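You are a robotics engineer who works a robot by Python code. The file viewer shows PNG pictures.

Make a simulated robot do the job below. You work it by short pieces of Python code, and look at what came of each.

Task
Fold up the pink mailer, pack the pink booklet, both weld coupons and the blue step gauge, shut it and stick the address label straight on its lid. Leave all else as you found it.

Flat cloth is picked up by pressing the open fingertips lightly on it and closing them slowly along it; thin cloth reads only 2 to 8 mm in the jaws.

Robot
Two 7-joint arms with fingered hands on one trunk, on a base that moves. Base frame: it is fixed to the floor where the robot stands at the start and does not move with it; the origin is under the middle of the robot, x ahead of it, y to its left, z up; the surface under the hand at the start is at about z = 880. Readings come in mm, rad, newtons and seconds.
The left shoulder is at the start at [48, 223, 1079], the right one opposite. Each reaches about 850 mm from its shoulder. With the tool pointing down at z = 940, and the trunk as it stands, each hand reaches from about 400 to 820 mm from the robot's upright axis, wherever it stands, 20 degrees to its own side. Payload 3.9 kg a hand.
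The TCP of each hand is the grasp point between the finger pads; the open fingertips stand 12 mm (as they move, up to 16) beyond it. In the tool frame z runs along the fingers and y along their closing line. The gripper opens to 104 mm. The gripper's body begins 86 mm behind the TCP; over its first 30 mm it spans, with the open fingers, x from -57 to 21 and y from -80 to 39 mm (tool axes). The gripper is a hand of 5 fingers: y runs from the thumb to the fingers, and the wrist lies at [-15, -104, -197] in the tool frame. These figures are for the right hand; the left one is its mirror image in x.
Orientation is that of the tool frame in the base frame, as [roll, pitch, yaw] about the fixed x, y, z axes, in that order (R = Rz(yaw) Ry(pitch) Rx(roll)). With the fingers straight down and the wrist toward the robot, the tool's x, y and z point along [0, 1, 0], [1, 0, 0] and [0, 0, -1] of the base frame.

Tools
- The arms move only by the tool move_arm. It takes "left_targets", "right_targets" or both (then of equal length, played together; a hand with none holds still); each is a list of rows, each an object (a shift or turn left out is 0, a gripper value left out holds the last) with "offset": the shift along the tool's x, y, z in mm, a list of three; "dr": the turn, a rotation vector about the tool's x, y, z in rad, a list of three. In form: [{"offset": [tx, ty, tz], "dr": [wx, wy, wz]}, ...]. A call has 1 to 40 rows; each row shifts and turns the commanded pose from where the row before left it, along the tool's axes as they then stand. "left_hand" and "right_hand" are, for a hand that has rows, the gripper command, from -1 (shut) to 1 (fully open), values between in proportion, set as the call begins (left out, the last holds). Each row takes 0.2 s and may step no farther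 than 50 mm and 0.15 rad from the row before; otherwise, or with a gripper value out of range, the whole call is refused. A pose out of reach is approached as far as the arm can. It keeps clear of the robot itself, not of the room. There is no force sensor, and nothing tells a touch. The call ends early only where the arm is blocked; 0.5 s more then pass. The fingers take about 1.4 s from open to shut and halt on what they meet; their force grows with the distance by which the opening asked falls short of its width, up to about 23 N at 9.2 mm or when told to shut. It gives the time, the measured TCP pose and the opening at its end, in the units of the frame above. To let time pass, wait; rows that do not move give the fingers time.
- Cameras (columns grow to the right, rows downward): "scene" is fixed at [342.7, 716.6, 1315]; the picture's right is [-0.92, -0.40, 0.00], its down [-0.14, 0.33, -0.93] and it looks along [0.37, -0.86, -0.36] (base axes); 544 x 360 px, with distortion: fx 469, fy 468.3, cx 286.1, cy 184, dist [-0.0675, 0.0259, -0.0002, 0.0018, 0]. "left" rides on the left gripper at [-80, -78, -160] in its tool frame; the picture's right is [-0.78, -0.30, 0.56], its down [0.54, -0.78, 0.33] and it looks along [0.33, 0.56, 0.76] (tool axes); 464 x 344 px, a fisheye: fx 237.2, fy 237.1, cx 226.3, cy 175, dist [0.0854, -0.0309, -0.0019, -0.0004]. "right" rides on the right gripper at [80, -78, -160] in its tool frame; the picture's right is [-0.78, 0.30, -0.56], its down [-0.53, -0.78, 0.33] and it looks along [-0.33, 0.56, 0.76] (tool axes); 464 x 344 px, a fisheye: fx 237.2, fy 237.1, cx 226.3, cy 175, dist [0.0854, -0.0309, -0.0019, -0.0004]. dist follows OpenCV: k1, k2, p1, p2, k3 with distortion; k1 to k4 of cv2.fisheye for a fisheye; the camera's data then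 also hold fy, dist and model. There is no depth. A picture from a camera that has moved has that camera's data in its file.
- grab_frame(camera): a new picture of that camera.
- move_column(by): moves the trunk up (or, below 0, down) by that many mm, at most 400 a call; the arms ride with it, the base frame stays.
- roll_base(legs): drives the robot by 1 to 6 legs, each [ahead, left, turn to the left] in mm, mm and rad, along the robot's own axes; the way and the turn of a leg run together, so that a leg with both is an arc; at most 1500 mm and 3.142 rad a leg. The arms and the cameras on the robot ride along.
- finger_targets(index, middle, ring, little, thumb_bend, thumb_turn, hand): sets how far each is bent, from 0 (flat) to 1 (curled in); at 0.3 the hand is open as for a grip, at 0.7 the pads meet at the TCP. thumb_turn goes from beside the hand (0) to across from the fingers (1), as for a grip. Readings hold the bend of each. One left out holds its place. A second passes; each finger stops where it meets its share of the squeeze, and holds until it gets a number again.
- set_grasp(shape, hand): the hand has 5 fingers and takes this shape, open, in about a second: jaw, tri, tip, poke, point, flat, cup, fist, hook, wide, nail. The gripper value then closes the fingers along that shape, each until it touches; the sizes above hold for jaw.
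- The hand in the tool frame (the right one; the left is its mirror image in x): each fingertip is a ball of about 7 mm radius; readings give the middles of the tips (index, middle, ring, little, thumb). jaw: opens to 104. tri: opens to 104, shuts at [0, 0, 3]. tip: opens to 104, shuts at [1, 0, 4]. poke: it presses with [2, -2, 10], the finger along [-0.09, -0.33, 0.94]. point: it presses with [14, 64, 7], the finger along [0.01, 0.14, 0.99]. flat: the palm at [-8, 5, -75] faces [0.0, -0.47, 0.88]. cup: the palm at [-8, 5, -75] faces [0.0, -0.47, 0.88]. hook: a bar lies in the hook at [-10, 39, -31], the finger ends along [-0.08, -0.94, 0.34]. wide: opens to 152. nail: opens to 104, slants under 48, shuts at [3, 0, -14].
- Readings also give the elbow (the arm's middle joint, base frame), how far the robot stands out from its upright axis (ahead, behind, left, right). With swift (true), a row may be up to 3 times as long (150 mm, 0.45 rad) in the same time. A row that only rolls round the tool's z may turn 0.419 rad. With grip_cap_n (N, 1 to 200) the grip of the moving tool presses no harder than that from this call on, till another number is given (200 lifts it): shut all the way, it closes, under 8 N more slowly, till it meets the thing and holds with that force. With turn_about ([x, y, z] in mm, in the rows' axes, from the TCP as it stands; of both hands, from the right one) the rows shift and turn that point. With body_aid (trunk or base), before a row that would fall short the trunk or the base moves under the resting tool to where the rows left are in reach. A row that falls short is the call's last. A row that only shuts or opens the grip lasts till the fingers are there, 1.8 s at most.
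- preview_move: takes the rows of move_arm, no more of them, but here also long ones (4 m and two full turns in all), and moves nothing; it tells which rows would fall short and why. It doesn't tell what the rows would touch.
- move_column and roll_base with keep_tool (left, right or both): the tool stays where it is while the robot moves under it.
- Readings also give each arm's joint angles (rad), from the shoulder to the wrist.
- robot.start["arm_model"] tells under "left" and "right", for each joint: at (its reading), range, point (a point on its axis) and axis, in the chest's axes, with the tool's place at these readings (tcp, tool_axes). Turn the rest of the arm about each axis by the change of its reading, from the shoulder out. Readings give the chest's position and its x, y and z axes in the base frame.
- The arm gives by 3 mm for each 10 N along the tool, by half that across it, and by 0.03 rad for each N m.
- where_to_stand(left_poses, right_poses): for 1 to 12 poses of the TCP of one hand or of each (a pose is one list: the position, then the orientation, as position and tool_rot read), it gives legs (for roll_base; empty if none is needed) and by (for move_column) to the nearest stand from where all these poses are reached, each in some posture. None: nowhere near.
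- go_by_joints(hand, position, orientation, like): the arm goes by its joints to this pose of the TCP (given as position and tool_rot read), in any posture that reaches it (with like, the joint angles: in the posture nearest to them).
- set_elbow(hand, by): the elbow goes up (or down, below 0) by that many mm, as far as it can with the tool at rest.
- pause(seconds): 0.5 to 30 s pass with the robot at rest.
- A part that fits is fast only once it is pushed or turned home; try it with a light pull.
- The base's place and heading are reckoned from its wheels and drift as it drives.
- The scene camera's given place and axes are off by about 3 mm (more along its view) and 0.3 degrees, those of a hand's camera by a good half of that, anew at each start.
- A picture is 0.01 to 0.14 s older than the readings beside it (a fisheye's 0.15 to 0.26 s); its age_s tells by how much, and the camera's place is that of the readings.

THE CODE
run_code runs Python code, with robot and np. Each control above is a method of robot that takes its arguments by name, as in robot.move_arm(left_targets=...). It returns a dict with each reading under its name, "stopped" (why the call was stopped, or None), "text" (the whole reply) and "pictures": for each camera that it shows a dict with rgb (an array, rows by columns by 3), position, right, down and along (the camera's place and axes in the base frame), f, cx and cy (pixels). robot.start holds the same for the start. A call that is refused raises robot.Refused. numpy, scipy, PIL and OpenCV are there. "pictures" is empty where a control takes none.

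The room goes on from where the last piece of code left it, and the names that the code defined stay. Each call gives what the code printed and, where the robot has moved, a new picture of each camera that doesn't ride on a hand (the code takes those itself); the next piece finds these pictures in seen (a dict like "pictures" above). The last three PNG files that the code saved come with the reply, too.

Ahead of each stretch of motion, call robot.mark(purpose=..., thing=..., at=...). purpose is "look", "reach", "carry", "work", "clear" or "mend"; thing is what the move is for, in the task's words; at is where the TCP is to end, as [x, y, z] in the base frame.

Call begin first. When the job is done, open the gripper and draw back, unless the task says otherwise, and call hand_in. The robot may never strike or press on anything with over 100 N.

Request:
begin()

```text
The code runs in /workdir/runs/start0.
time_s: 0.0
left_position: [499.9, 67.8, 1167.8]
left_tool_rot: [-3.139, 0.0, 1.573]
left_width: 103.6
left_shape: jaw
left_bend: [0.3, 0.3, 0.3, 0.3, 0.3, 0.97]
left_fingertips: [[-5.9, 58.4, 3.2], [10.6, 59.1, 4.1], [28.2, 59.4, 0.1], [43.7, 57.3, -18.6], [0.1, -58.7, 1.9]]
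left_joint angles: [2.178, 0.424, -1.264, 1.587, 1.415, -1.808, 1.122]
left_elbow: [317.7, 344.0, 1220.4]
right_position: [441.4, -305.2, 1078.9]
right_tool_rot: [-3.14, -0.001, 1.57]
right_width: 103.4
right_shape: jaw
right_bend: [0.3, 0.3, 0.3, 0.3, 0.3, 0.97]
right_fingertips: [[5.3, 58.3, 2.5], [-11.4, 58.3, 3.9], [-27.8, 59.0, 0.2], [-43.0, 57.2, -19.0], [-0.8, -58.9, 1.9]]
right_joint angles: [1.513, 1.037, -0.578, 2.046, -1.829, 1.941, -2.386]
right_elbow: [223.6, -498.6, 1062.8]
trunk travel left (down, up): [-200.0, 191.0]
robot x, y, heading: [1.8, 0.0, 0.002]
stands out: [576.0, 415.0, 412.0, 581.0]
chest position: [9.3, -1.8, 1083.3]
chest axes: [[0.9911, 0.0002, -0.1329], [0.0, 1.0, 0.0011], [0.1329, -0.0011, 0.9911]]
at 0 s; pictures: scene
```

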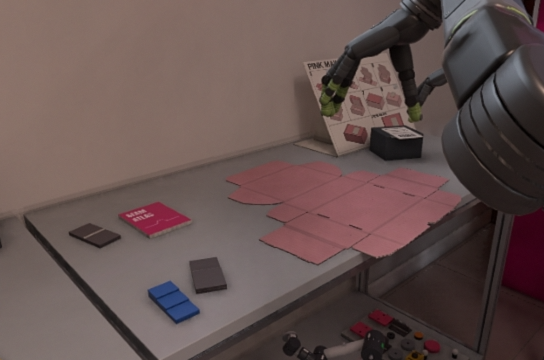

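```python
from PIL import Image
import json
print({k:(v if k!='pictures' else None) for k,v in robot.start.items()})
def save(p,name,scale=2):
    im=Image.fromarray(p['rgb']); im=im.resize((int(im.width*scale),int(im.height*scale)),Image.LANCZOS); im.save(name)
P0={}
for c in ['scene','left','right']:
    r=robot.grab_frame(camera=c)
    p=r['pictures'][c]; P0[c]=p
    print(c,{k:v for k,v in p.items() if k!='rgb'})
    save(p,c+'.png',3 if c=='scene' else 2.5)
```

```text
{'stopped': None, 'text': 'time_s: 0.0\nleft_position: [499.9, 67.8, 1167.8]\nleft_tool_rot: [-3.139, 0.0, 1.573]\nleft_width: 103.6\nleft_shape: jaw\nleft_bend: [0.3, 0.3, 0.3, 0.3, 0.3, 0.97]\nleft_fingertips: [[-5.9, 58.4, 3.2], [10.6, 59.1, 4.1], [28.2, 59.4, 0.1], [43.7, 57.3, -18.6], [0.1, -58.7, 1.9]]\nleft_joint angles: [2.178, 0.424, -1.264, 1.587, 1.415, -1.808, 1.122]\nleft_elbow: [317.7, 344.0, 1220.4]\nright_position: [441.4, -305.2, 1078.9]\nright_tool_rot: [-3.14, -0.001, 1.57]\nright_width: 103.4\nright_shape: jaw\nright_bend: [0.3, 0.3, 0.3, 0.3, 0.3, 0.97]\nright_fingertips: [[5.3, 58.3, 2.5], [-11.4, 58.3, 3.9], [-27.8, 59.0, 0.2], [-43.0, 57.2, -19.0], [-0.8, -58.9, 1.9]]\nright_joint angles: [1.513, 1.037, -0.578, 2.046, -1.829, 1.941, -2.386]\nright_elbow: [223.6, -498.6, 1062.8]\ntrunk travel left (down, up): [-200.0, 191.0]\nrobot x, y, heading: [1.8, 0.0, 0.002]\nstands out: [576.0, 415.0, 412.0, 581.0]\nchest position: [9.3, -1.8, 1083.3]\nchest axes: [[0.9911, 0.0002, -0.1329], [0.0, 1.0, 0.0011], [0.1329, -0.0011, 0.9911]]', 'time_s': 0.0, 'left_position': [499.9, 67.8, 1167.8], 'left_tool_rot': [-3.139, 0.0, 1.573], 'left_width': 103.6, 'left_shape': 'jaw', 'left_bend': [0.3, 0.3, 0.3, 0.3, 0.3, 0.97], 'left_fingertips': [[-5.9, 58.4, 3.2], [10.6, 59.1, 4.1], [28.2, 59.4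, 0.1], [43.7, 57.3, -18.6], [0.1, -58.7, 1.9]], 'left_joint angles': [2.178, 0.424, -1.264, 1.587, 1.415, -1.808, 1.122], 'left_elbow': [317.7, 344.0, 1220.4], 'right_position': [441.4, -305.2, 1078.9], 'right_tool_rot': [-3.14, -0.001, 1.57], 'right_width': 103.4, 'right_shape': 'jaw', 'right_bend': [0.3, 0.3, 0.3, 0.3, 0.3, 0.97], 'right_fingertips': [[5.3, 58.3, 2.5], [-11.4, 58.3, 3.9], [-27.8, 59.0, 0.2], [-43.0, 57.2, -19.0], [-0.8, -58.9, 1.9]], 'right_joint angles': [1.513, 1.037, -0.578, 2.046, -1.829, 1.941, -2.386], 'right_elbow': [223.6, -498.6, 1062.8], 'trunk travel left (down, up)': [-200.0, 191.0], 'robot x, y, heading': [1.8, 0.0, 0.002], 'stands out': [576.0, 415.0, 412.0, 581.0], 'chest position': [9.3, -1.8, 1083.3], 'chest axes': [[0.9911, 0.0002, -0.1329], [0.0, 1.0, 0.0011], [0.1329, -0.0011, 0.9911]], 'pictures': None, 'arm_model': {'left': {'at': [2.17835, 0.42412, -1.26309, 1.58703, 1.41511, -1.80746, 1.12207], 'range': [[-1.15192, 2.96706], [-0.40143, 2.56563], [-2.56563, 2.56563], [0.03491, 2.51327], [-2.86234, 2.86234], [-2.00713, 2.00713], [-3.00197, 3.00197]], 'point': [[38.2, 154.8, 0.3], [38.2, 224.3, 0.2], [111.7, 264.8, 51.4], [286.1, 341.9, 180.4], [314.2, 265.2, 236.0], [342.2, 85.3, 331.6], [380.9, 85.3, 292.5]], 'axis': [[-0.0001, -1.0, 0.0011], [-0.5721, 0.001, 0.8202], [-0.7475, -0.412, -0.521], [0.6475, -0.277, -0.71], [-0.136, 0.8747, -0.4653], [-0.6404, -0.436, -0.6323], [-0.7029, 0.001, 0.7113]], 'slides': [False, False, False, False, False, False, False], 'tcp': [472.0, 70.0, 150.1], 'tool_axes': [[-0.001, 1.0, -0.0023], [0.9911, 0.0013, 0.1333], [0.1333, -0.0022, -0.9911]]}, 'right': {'at': [1.51337, 1.0376, -0.57788, 2.04483, -1.82963, 1.94116, -2.38499], 'range': [[-1.15192, 2.96706], [-0.40143, 2.56563], [-2.56563, 2.56563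], [0.03491, 2.51327], [-2.86234, 2.86234], [-2.00713, 2.00713], [-3.00197, 3.00197]], 'point': [[38.2, -152.3, 0.6], [38.2, -221.8, 0.7], [88.0, -306.5, -2.0], [214.7, -498.4, 7.9], [250.5, -449.2, 85.8], [297.4, -317.4, 236.5], [336.0, -317.5, 197.4]], 'axis': [[-0.0001, -1.0, 0.0011], [-0.0557, -0.0011, -0.9984], [0.5074, -0.8613, -0.0274], [-0.6898, -0.425, 0.5861], [0.2279, 0.6409, 0.733], [-0.4878, 0.7267, -0.4838], [0.7031, -0.0015, -0.7111]], 'slides': [False, False, False, False, False, False, False], 'tcp': [427.2, -302.7, 54.9], 'tool_axes': [[0.0005, 1.0, -0.0016], [0.991, -0.0003, 0.1335], [0.1335, -0.0017, -0.991]]}}}
scene {'position': array([ 342.7,  716.6, 1315. ]), 'right': array([-0.9169, -0.3991,  0.    ]), 'down': array([-0.1421,  0.3264, -0.9345]), 'along': array([ 0.373 , -0.8568, -0.356 ]), 'f': 469.0, 'cx': 286.1, 'cy': 184.0, 'fy': 468.3, 'dist': array([-0.0675,  0.0259, -0.0002,  0.0018,  0.    ]), 'model': 'radial', 'age_s': 0.046}
left {'position': array([ 422.3,  -12.4, 1328.9]), 'right': array([-0.296 , -0.7768, -0.5558]), 'down': array([-0.7776,  0.5338, -0.3321]), 'along': array([ 0.5547,  0.3339, -0.7622]), 'f': 237.2, 'cx': 226.3, 'cy': 175.0, 'fy': 237.1, 'dist': array([ 0.0854, -0.0309, -0.0019, -0.0004]), 'model': 'fisheye', 'age_s': 0.179}
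right {'position': array([ 364.4, -224.7, 1239.2]), 'right': array([ 0.2961, -0.777 ,  0.5555]), 'down': array([-0.7774, -0.5339, -0.3325]), 'along': array([ 0.5549, -0.3334, -0.7622]), 'f': 237.2, 'cx': 226.3, 'cy': 175.0, 'fy': 237.1, 'dist': array([ 0.0854, -0.0309, -0.0019, -0.0004]), 'model': 'fisheye', 'age_s': 0.237}
at 0 s; pictures: scene.png, left.png, right.png
```

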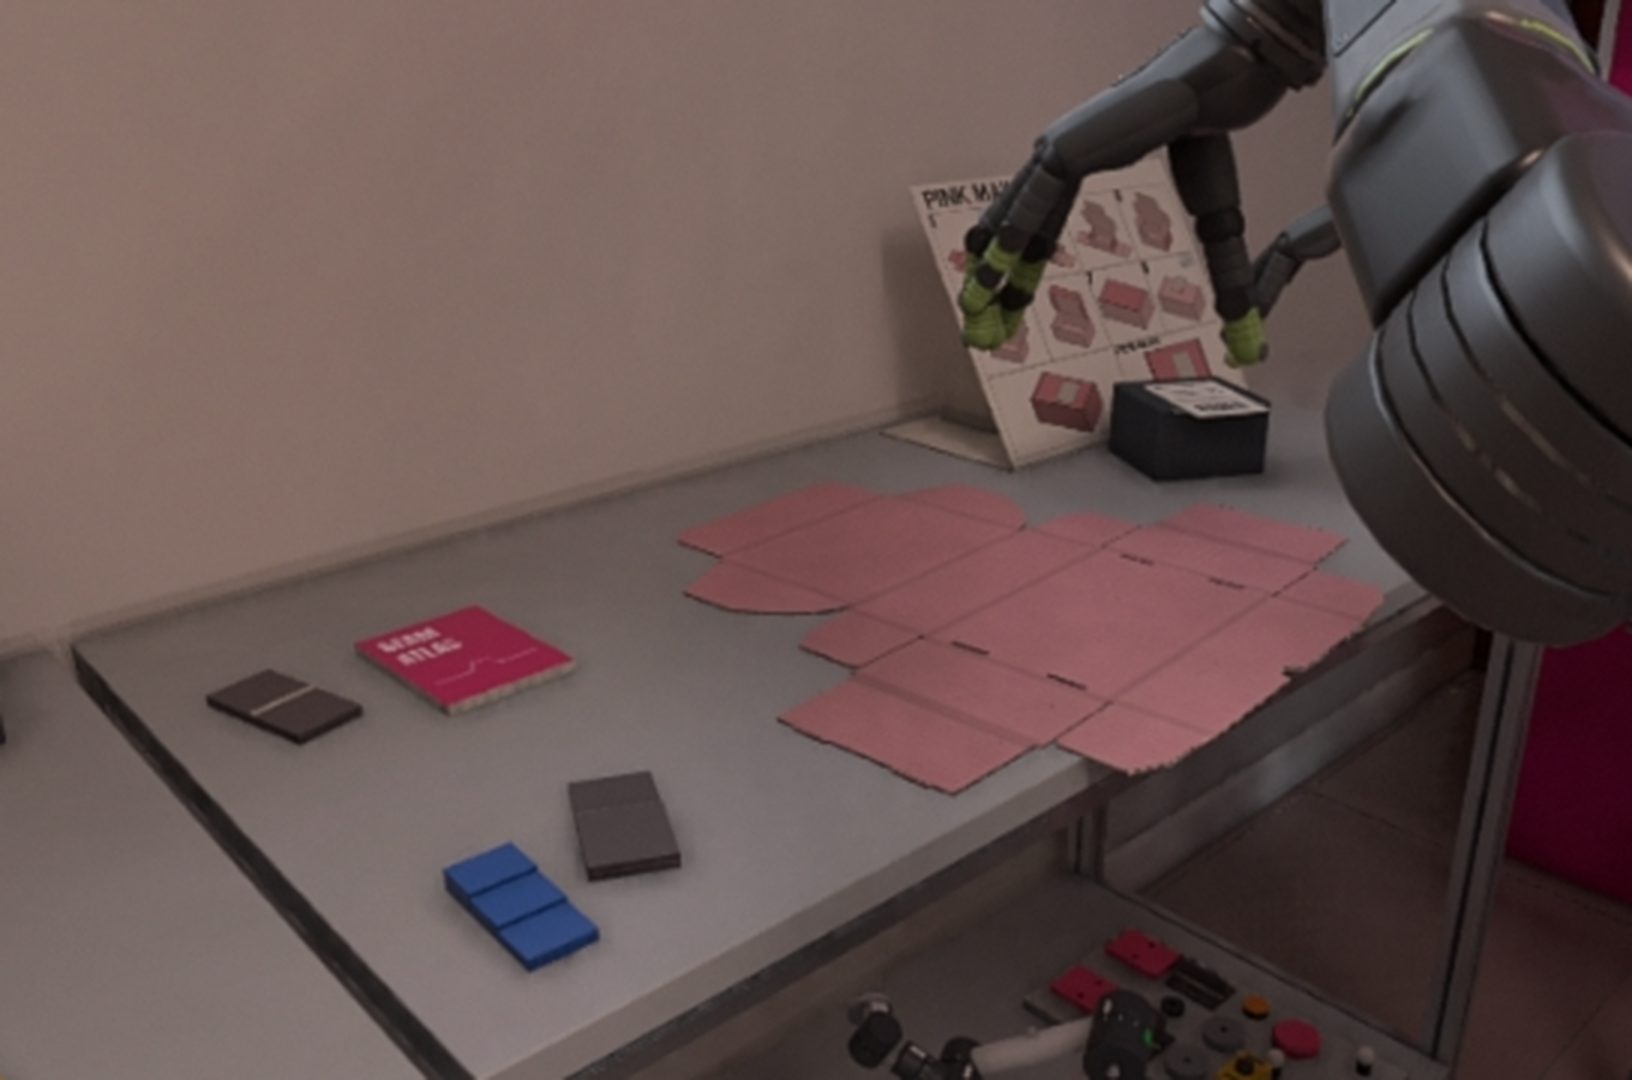

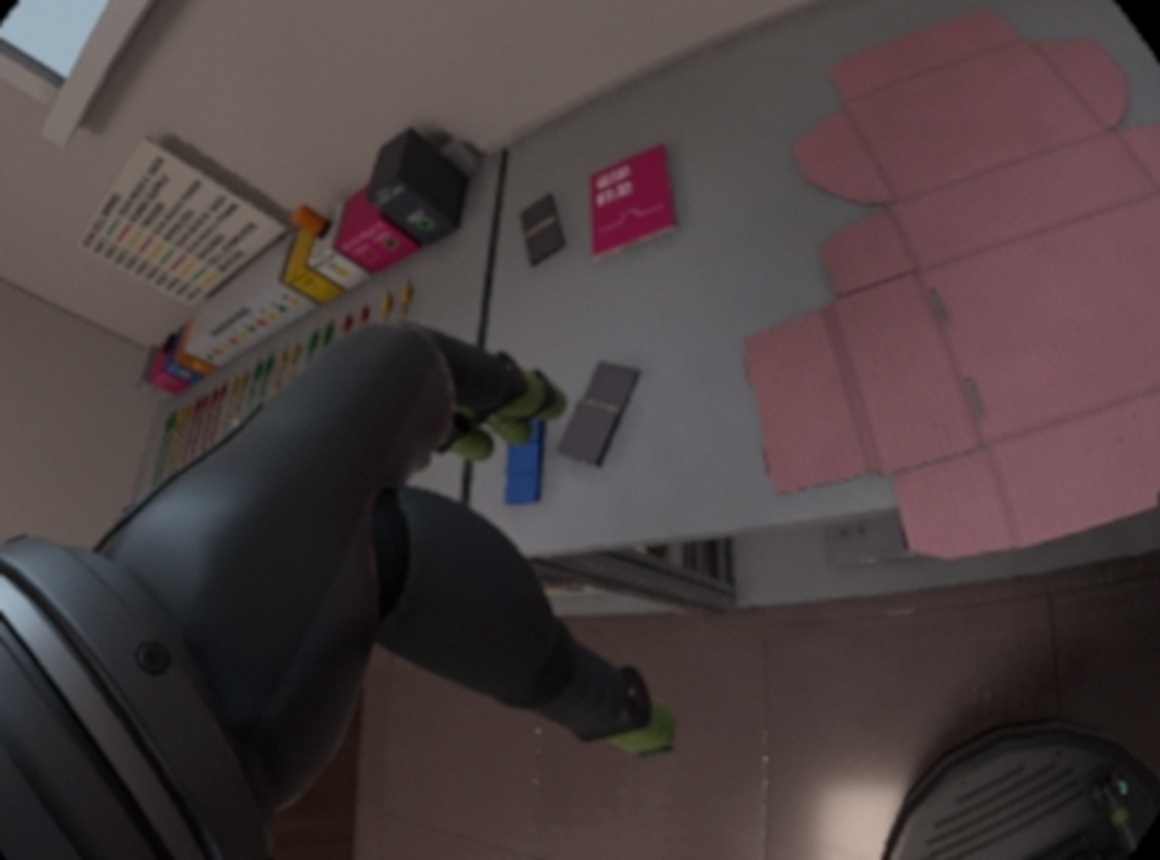

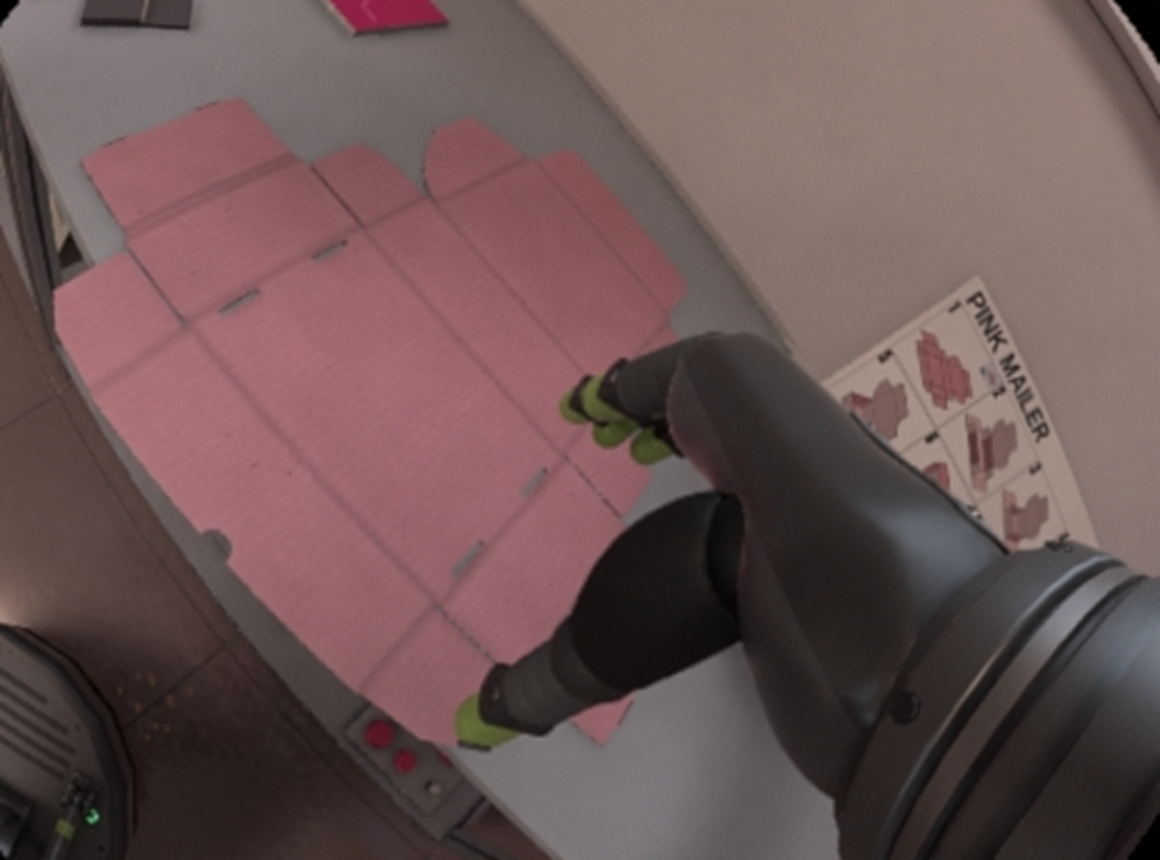

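```python
import cv2
from scipy.spatial.transform import Rotation as Rot
from PIL import ImageDraw
def proj(p,X):
    X=np.atleast_2d(np.asarray(X,float)); d=X-p['position']
    x=d@p['right']; y=d@p['down']; z=d@p['along']
    k=p['dist']
    if p['model']=='fisheye':
        r=np.hypot(x,y); th=np.arctan2(r,z)
        td=th*(1+k[0]*th**2+k[1]*th**4+k[2]*th**6+k[3]*th**8)
        s=td/np.maximum(r,1e-9)
        u=p['cx']+p['f']*x*s; v=p['cy']+p['fy']*y*s
        bad=th>1.45
    else:
        a=x/z;b=y/z;r2=a*a+b*b
        rad=1+k[0]*r2+k[1]*r2**2+k[4]*r2**3
        u=p['cx']+p['f']*(a*rad+2*k[2]*a*b+k[3]*(r2+2*a*a)); v=p['cy']+p['fy']*(b*rad+k[2]*(r2+2*b*b)+2*k[3]*a*b)
        bad=z<=0
    u=np.where(bad,-1e4,u); v=np.where(bad,-1e4,v)
    return np.stack([u,v],-1)
def ray(p,u,v):
    K=np.array([[p['f'],0,p['cx']],[0,p['fy'],p['cy']],[0,0,1.]])
    if p['model']=='fisheye':
        a=(u-p['cx'])/p['f']; b=(v-p['cy'])/p['fy']; td=np.hypot(a,b); k=p['dist']; th=td
        for _ in range(30):
            th-= (th*(1+k[0]*th**2+k[1]*th**4+k[2]*th**6+k[3]*th**8)-td)/(1+3*k[0]*th**2+5*k[1]*th**4+7*k[2]*th**6+9*k[3]*th**8)
        d=np.array([a/td*np.sin(th),b/td*np.sin(th),np.cos(th)])
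    else:
        a,b=cv2.undistortPoints(np.array([[[u,v]]],float),K,np.array(p['dist']))[0,0]; d=np.array([a,b,1.])
    D=d[0]*p['right']+d[1]*p['down']+d[2]*p['along']
    return D/np.linalg.norm(D)
def onz(p,u,v,z=880):
    d=ray(p,u,v); t=(z-p['position'][2])/d[2]; return p['position']+t*d
def tri(obs):
    A=np.zeros((3,3));b=np.zeros(3)
    for p,u,v in obs:
        d=ray(p,u,v); M=np.eye(3)-np.outer(d,d); A+=M; b+=M@p['position']
    X=np.linalg.solve(A,b)
    return X,[np.round(proj(p,X)[0]-[u,v],1) for p,u,v in obs]
def ortho(p,x0,x1,y0,y1,z=880,s=2,grid=50,gain=1.4):
    # picture: up = +x, left = +y
    xs=x1-np.arange(int((x1-x0)*s))/s; ys=y1-np.arange(int((y1-y0)*s))/s
    X,Y=np.meshgrid(xs,ys,indexing='ij')
    uv=proj(p,np.stack([X.ravel(),Y.ravel(),np.full(X.size,z)],1)).reshape(X.shape+(2,)).astype(np.float32)
    im=cv2.remap(p['rgb'],uv[...,0],uv[...,1],cv2.INTER_CUBIC)
    im=Image.fromarray(np.clip(im*gain,0,255).astype(np.uint8))
    if grid:
        d=ImageDraw.Draw(im)
        for x in range(int(np.ceil(x0/grid)*grid),int(x1)+1,grid):
            d.text((2,(x1-x)*s-5),str(x),fill=(255,255,0))
            for y in range(int(np.ceil(y0/grid)*grid),int(y1)+1,grid):
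                c=((y1-y)*s,(x1-x)*s); d.line([c[0]-3,c[1],c[0]+3,c[1]],fill=(0,255,255)); d.line([c[0],c[1]-3,c[0],c[1]+3],fill=(0,255,255))
        for y in range(int(np.ceil(y0/grid)*grid),int(y1)+1,grid):
            d.text(((y1-y)*s-10,2),str(y),fill=(255,255,0))
    return im
for c in P0: ortho(P0[c],300,900,-550,400,z=882,s=1.7).save('o_'+c+'.png')
```

```text
at 0 s; pictures: o_scene.png, o_left.png, o_right.png
```

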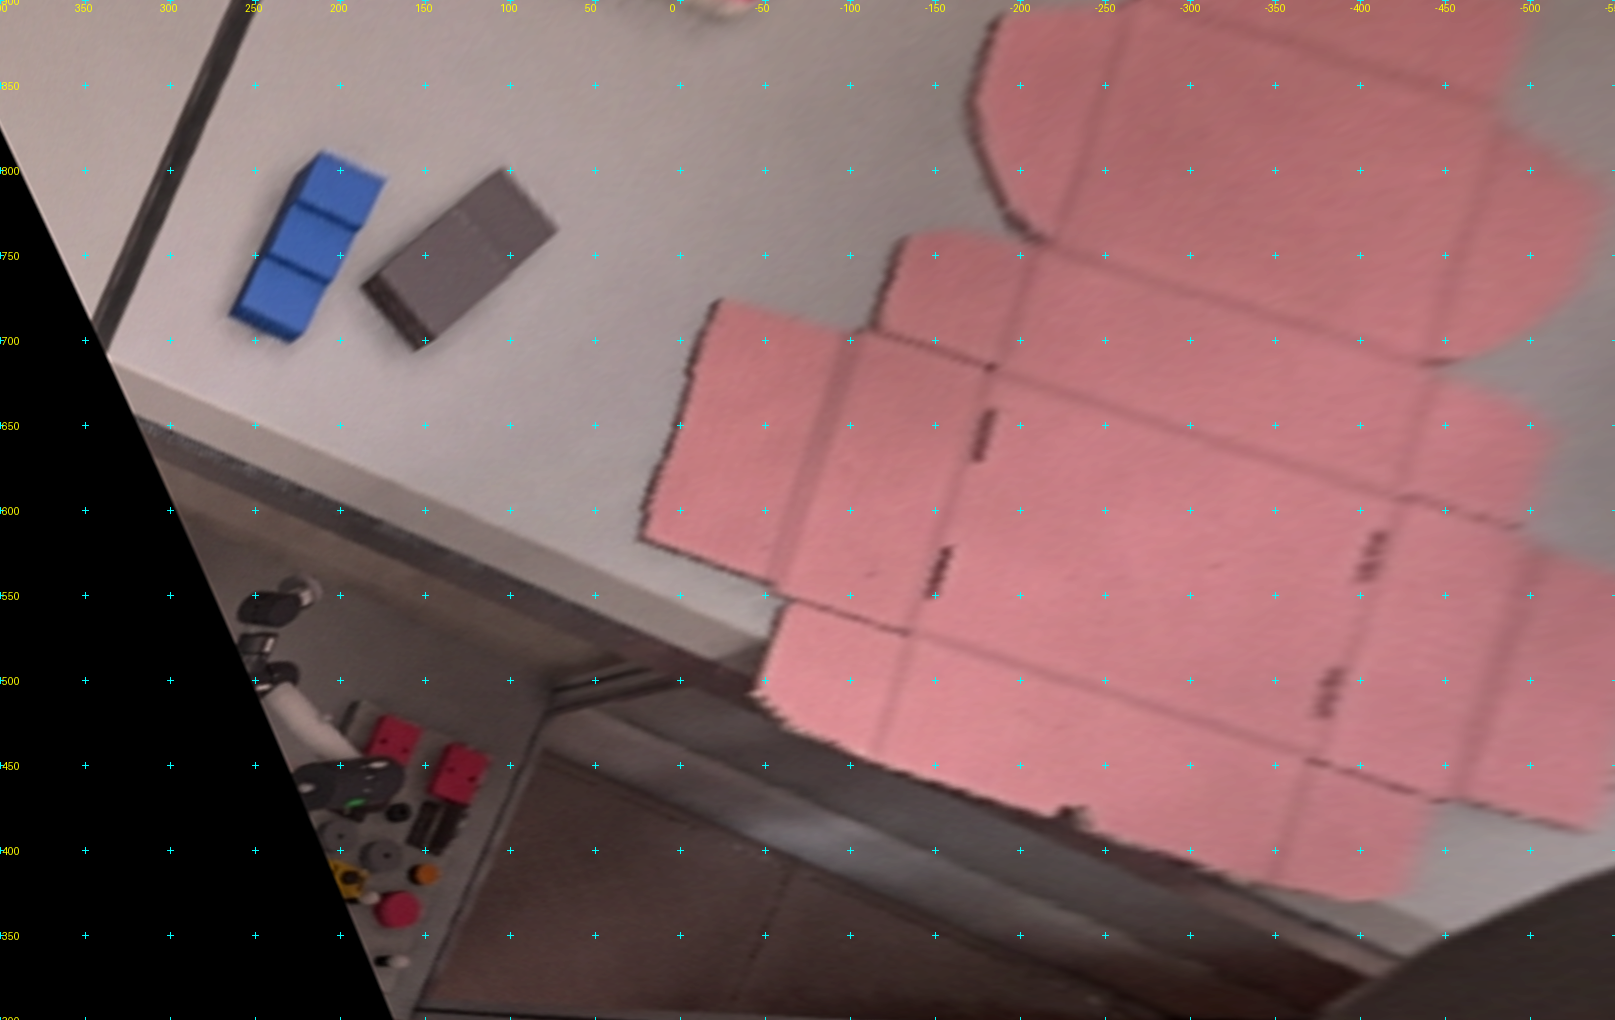

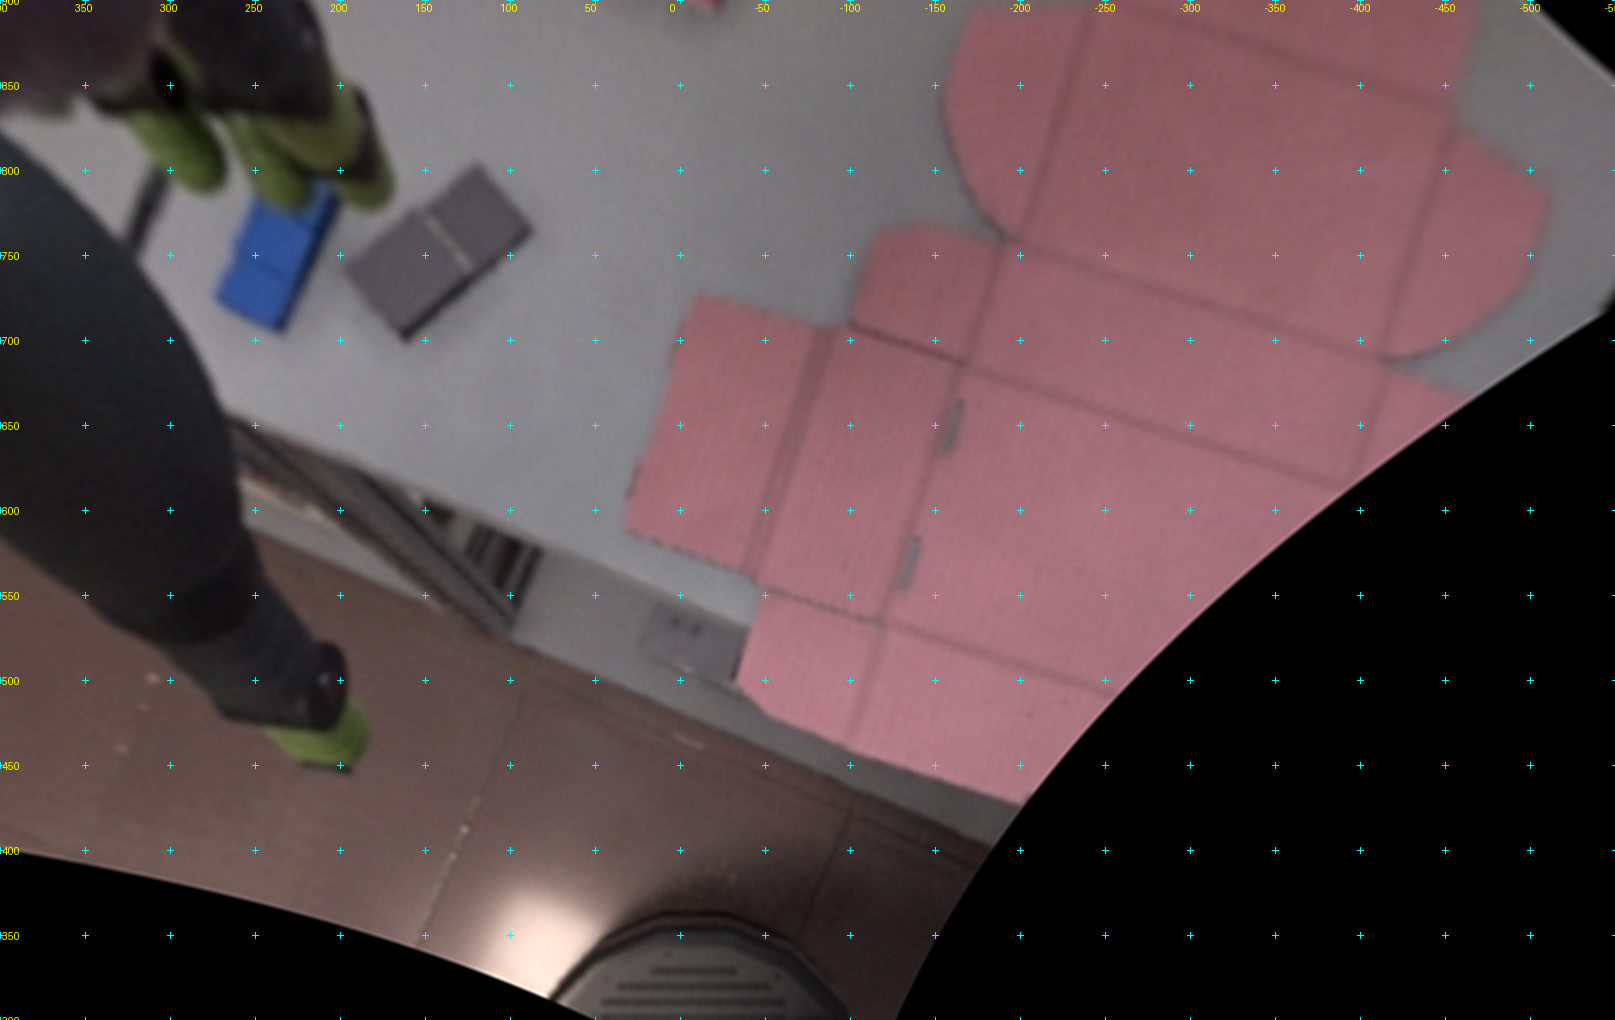

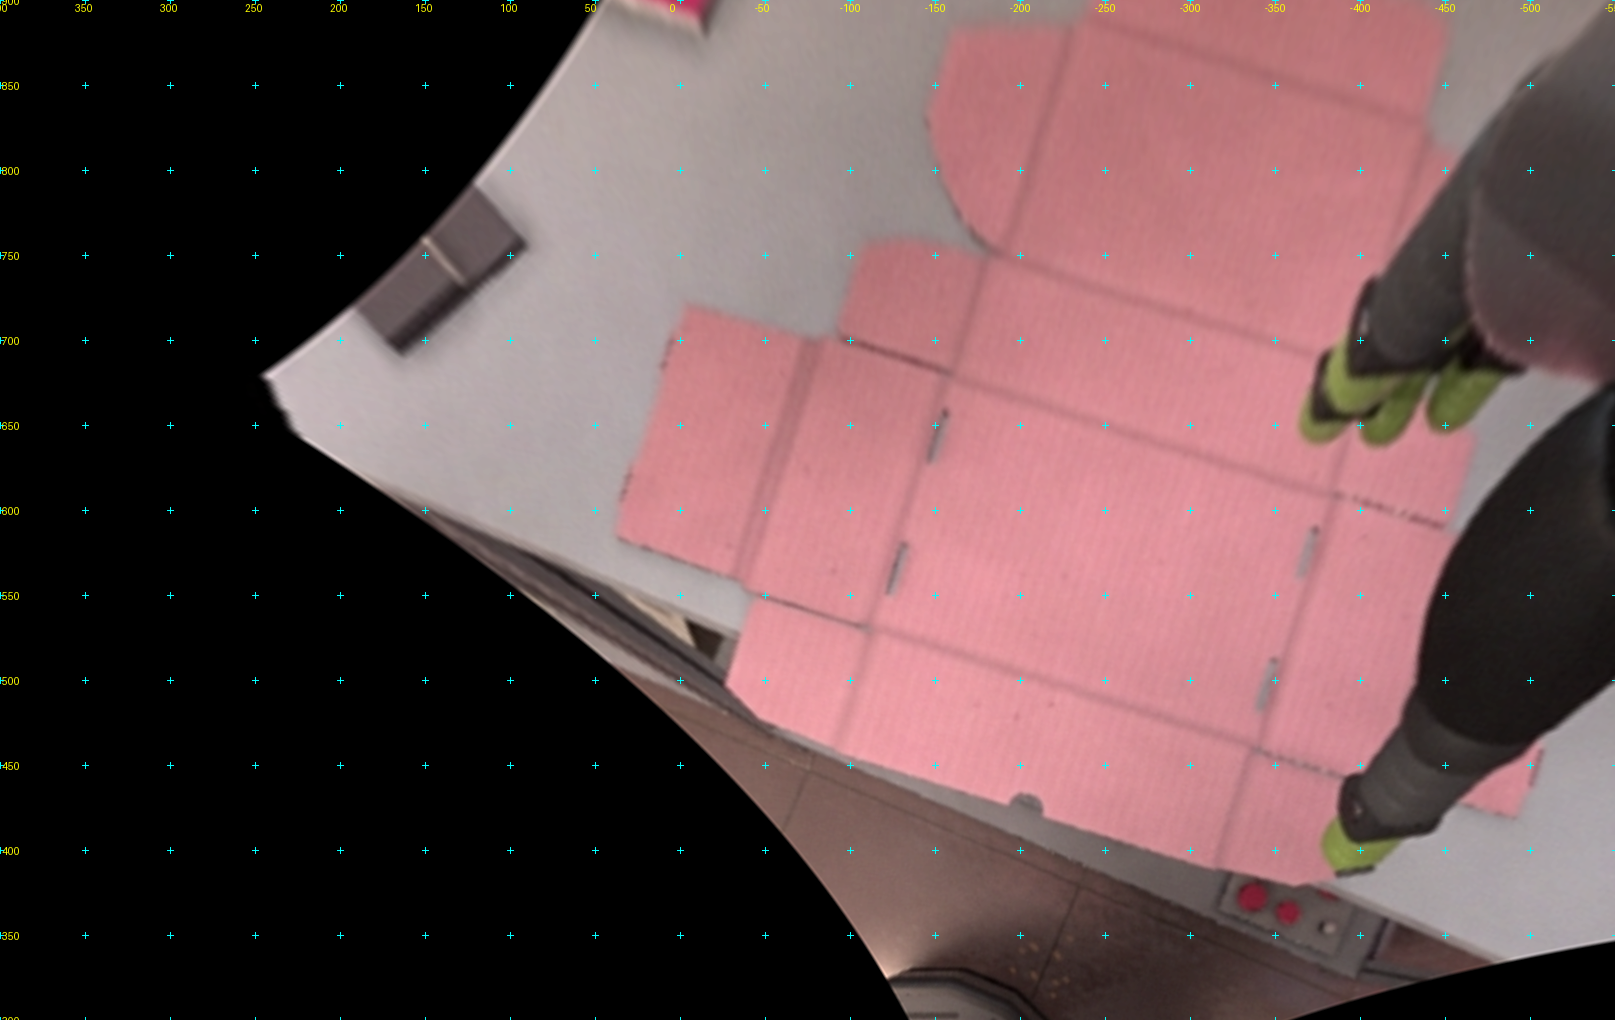

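```python
def o2uv(p,px,py,x1=900,y1=400,s=1.7,z=882):
    return tuple(proj(p,[x1-py/s,y1-px/s,z])[0])
pts={'LB':[(991,368),(966,362),(951,373)],'LF':[(911,634),(882,624),(869,628)],'slot1':[(984,436),(952,427),(938,436)],'slot2':[(938,573),(910,563),(897,568)],
 'RB':[(1402,497),None,(1337,494)],'RF':[(1309,762),None,(1256,750)],'slot3':[(1371,557),None,(1308,553)],'slot4':[(1329,693),None,(1267,685)],'ltip':[(720,298),(699,292),(687,303)],'ltip2':[(643,538),(625,530),(617,537)]}
for n,l in pts.items():
    obs=[(P0[c],)+o2uv(P0[c],*q) for c,q in zip(['scene','left','right'],l) if q]
    X,res=tri(obs); print(n,X.round(1),res)
    if l[1]: print('   LR',tri(obs[1:])[0].round(1),' SR',tri([obs[0],obs[2]])[0].round(1),' SL',tri(obs[:2])[0].round(1))
im=Image.fromarray(P0['scene']['rgb']).crop((295,45,435,165)).resize((1400,1200),Image.BICUBIC); im.save('a.png')
im=Image.fromarray(P0['right']['rgb']).crop((320,100,450,230)).resize((1170,1170),Image.BICUBIC).rotate(62,Image.BICUBIC); im.save('b.png')
```

```text
LB [ 676.3 -162.4  892.1] [array([-0.2, -0.1]), array([0.5, 2.1]), array([ 1.7, -1.1])]
   LR [ 677.  -162.4  891.6]  SR [ 674.2 -161.   891.5]  SL [ 678.7 -164.6  891.8]
LF [ 526.  -115.4  893.2] [array([-1.6, -0.7]), array([1. , 2.1]), array([ 0.6, -0.1])]
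   LR [ 528.  -115.2  892.8]  SR [ 523.8 -114.9  893.2]  SL [ 526.6 -116.5  892.4]
slot1 [ 637.4 -154.7  894.1] [array([-0.9, -0.4]), array([1.1, 2.2]), array([ 1.2, -1. ])]
   LR [ 640.3 -154.8  891.5]  SR [ 634.9 -154.1  893.6]  SL [ 638.9 -155.7  894.4]
slot2 [ 560.8 -131.3  893.1] [array([-1.4, -0.7]), array([1. , 2.1]), array([ 0.7, -0.3])]
   LR [ 562.9 -131.2  892.3]  SR [ 558.5 -130.8  892.9]  SL [ 561.6 -132.4  892.4]
RB [ 597.1 -378.4  899.6] [array([-0.1, -0. ]), array([-0.1,  0.1])]
RF [ 451.3 -333.6  897.3] [array([-1.4, -0.5]), array([-1. ,  1.9])]
slot3 [ 563.8 -362.3  899.3] [array([-0.2, -0.1]), array([-0.2,  0.3])]
slot4 [ 488.4 -339.1  899.5] [array([-0.8, -0.4]), array([-0.6,  1.1])]
ltip [717.9  -9.7 890.3] [array([-0.2, -0.1]), array([0.4, 1.8]), array([ 1.6, -0.9])]
   LR [718.1  -9.7 890.5]  SR [715.9  -8.4 889.8]  SL [720.2 -11.4 890.1]
ltip2 [581.9  31.9 888.8] [array([-1. , -0.4]), array([0.8, 1.7]), array([ 0.9, -0.6])]
   LR [583.5  32.6 887.5]  SR [580.   32.2 888.5]  SL [582.9  31.3 888.7]
at 0 s; pictures: a.png, b.png
```

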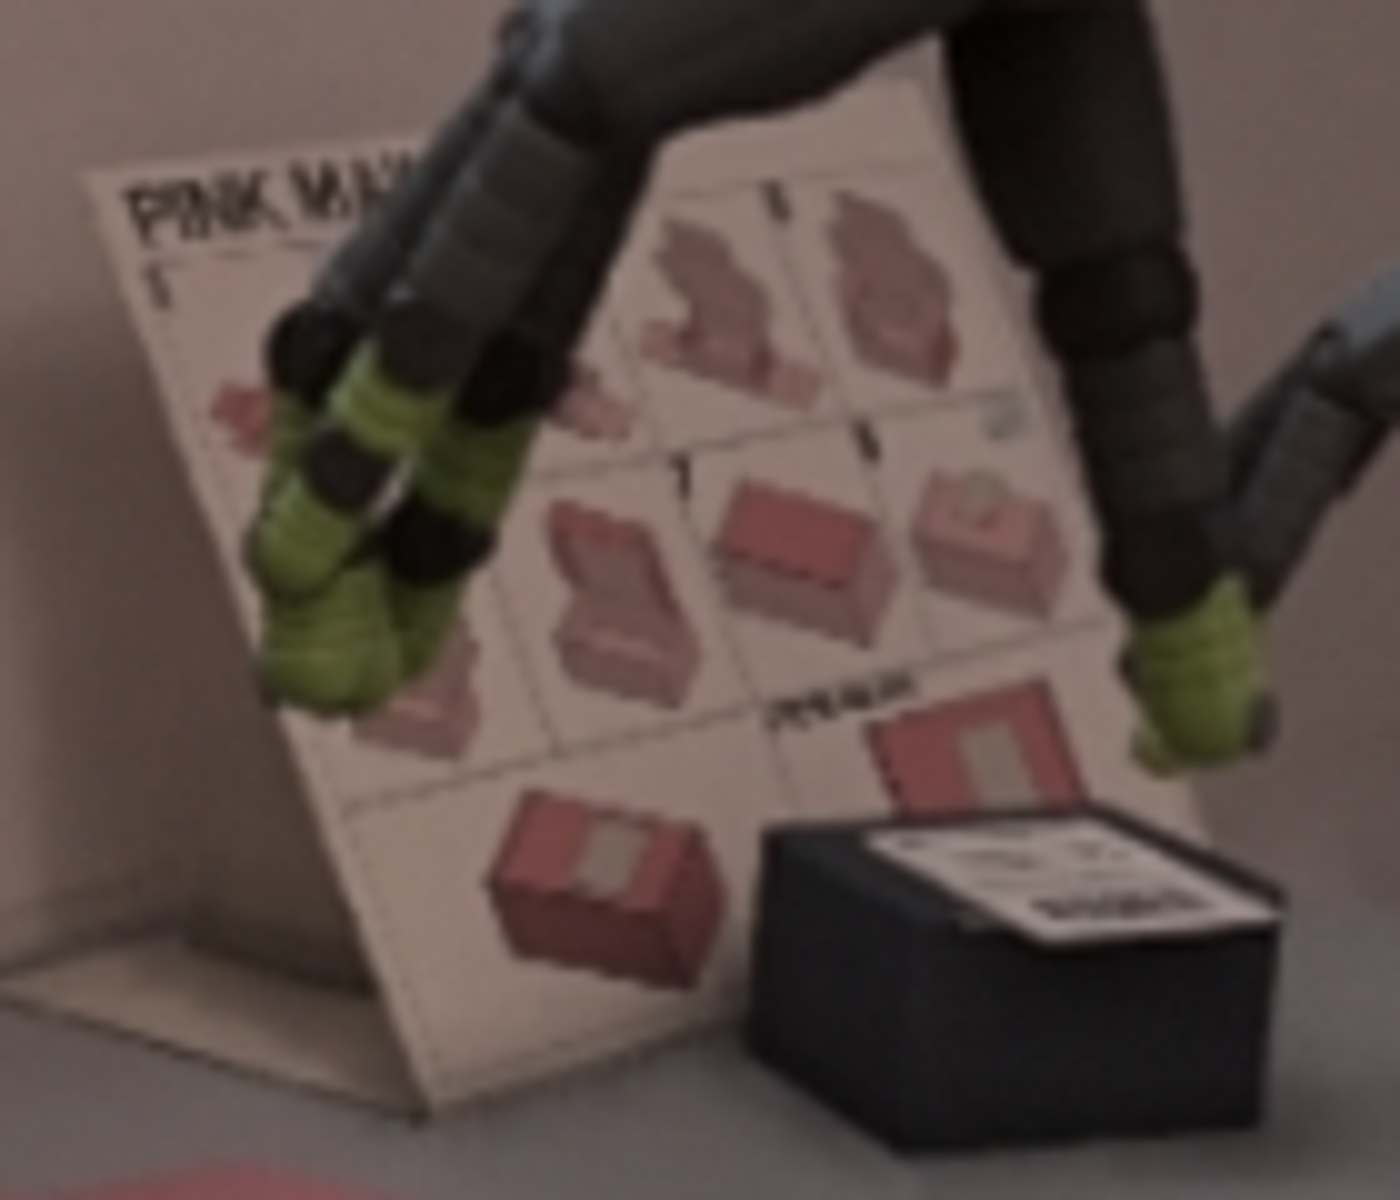

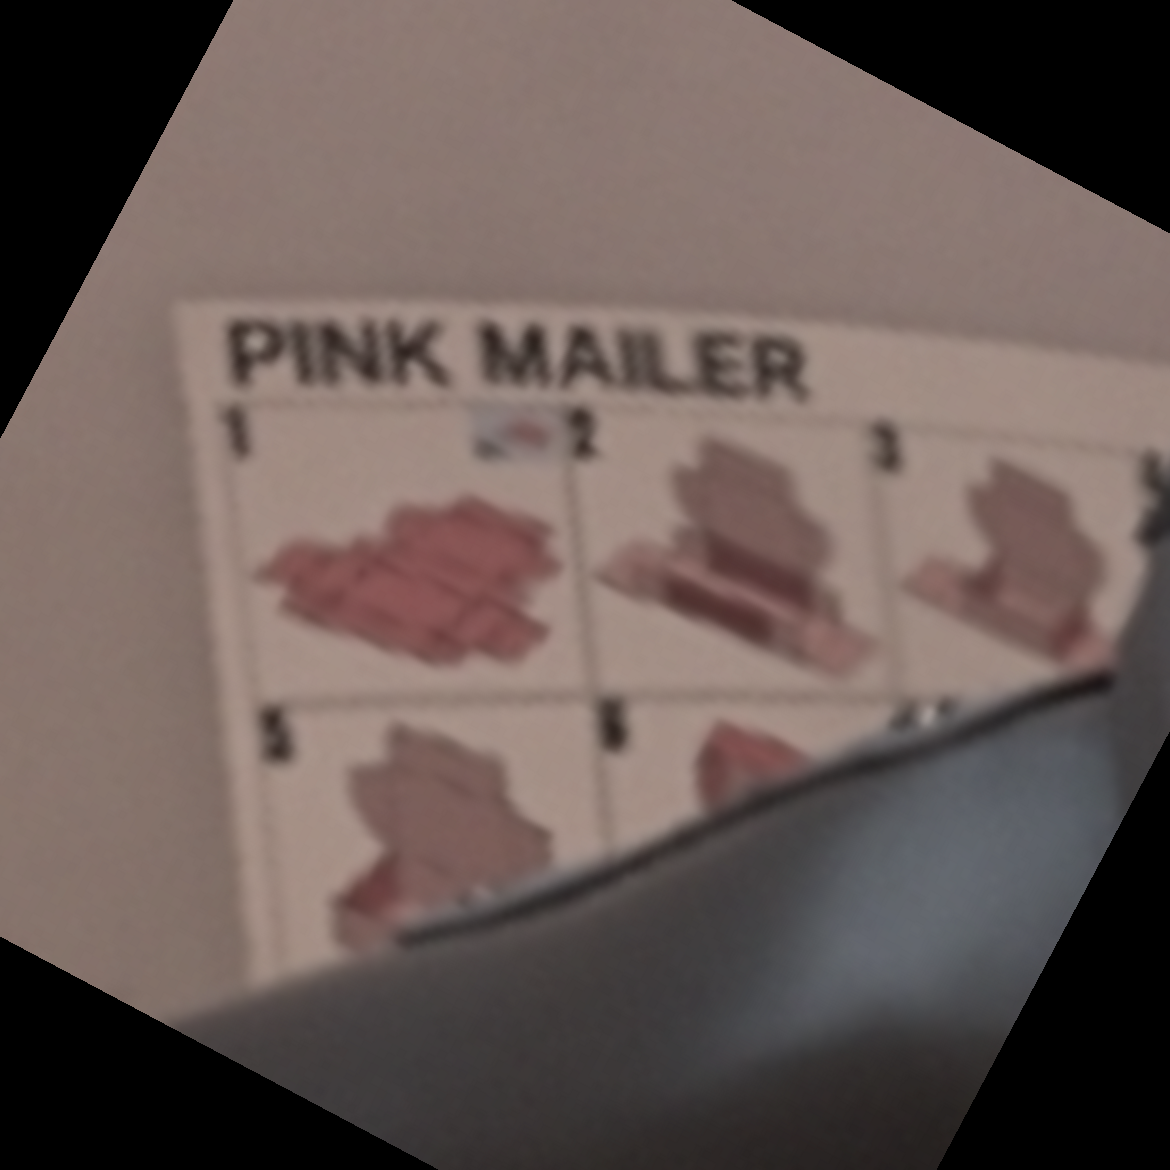

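```python
def Rz(a): return Rot.from_euler('z',a).as_matrix()
def rect(p,O,U,V,u0,u1,v0,v1,s=2,grid=50,gain=1.4,lines=None):
    # picture: right=+U, up=+V
    O=np.array(O,float);U=np.array(U,float);V=np.array(V,float)
    us=u0+np.arange(int((u1-u0)*s))/s; vs=v1-np.arange(int((v1-v0)*s))/s
    Vv,Uu=np.meshgrid(vs,us,indexing='ij')
    X=O+Uu.reshape(-1,1)*U+Vv.reshape(-1,1)*V
    uv=proj(p,X).reshape(Uu.shape+(2,)).astype(np.float32)
    im=cv2.remap(p['rgb'],uv[...,0],uv[...,1],cv2.INTER_CUBIC)
    im=Image.fromarray(np.clip(im*gain,0,255).astype(np.uint8))
    d=ImageDraw.Draw(im)
    if grid:
        for v in range(int(np.ceil(v0/grid)*grid),int(v1)+1,grid):
            d.text((2,(v1-v)*s-5),str(v),fill=(255,255,0))
            for u in range(int(np.ceil(u0/grid)*grid),int(u1)+1,grid):
                c=((u-u0)*s,(v1-v)*s); d.line([c[0]-3,c[1],c[0]+3,c[1]],fill=(0,255,255)); d.line([c[0],c[1]-3,c[0],c[1]+3],fill=(0,255,255))
        for u in range(int(np.ceil(u0/grid)*grid),int(u1)+1,grid):
            d.text(((u-u0)*s-10,2),str(u),fill=(255,255,0))
    if lines:
        for L in lines: d.line([((a-u0)*s,(v1-b)*s) for a,b in L],fill=(0,255,0))
    return im
yaw=np.radians(-17.2); U=Rz(yaw)@[0,-1,0]; V=Rz(yaw)@[1,0,0]
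for c in P0: rect(P0[c],[566,-250,893],U,V,-320,320,-200,400,s=2,gain=1.5).save('o_'+c+'.png')
```

```text
at 0 s; pictures: o_scene.png, o_left.png, o_right.png
```

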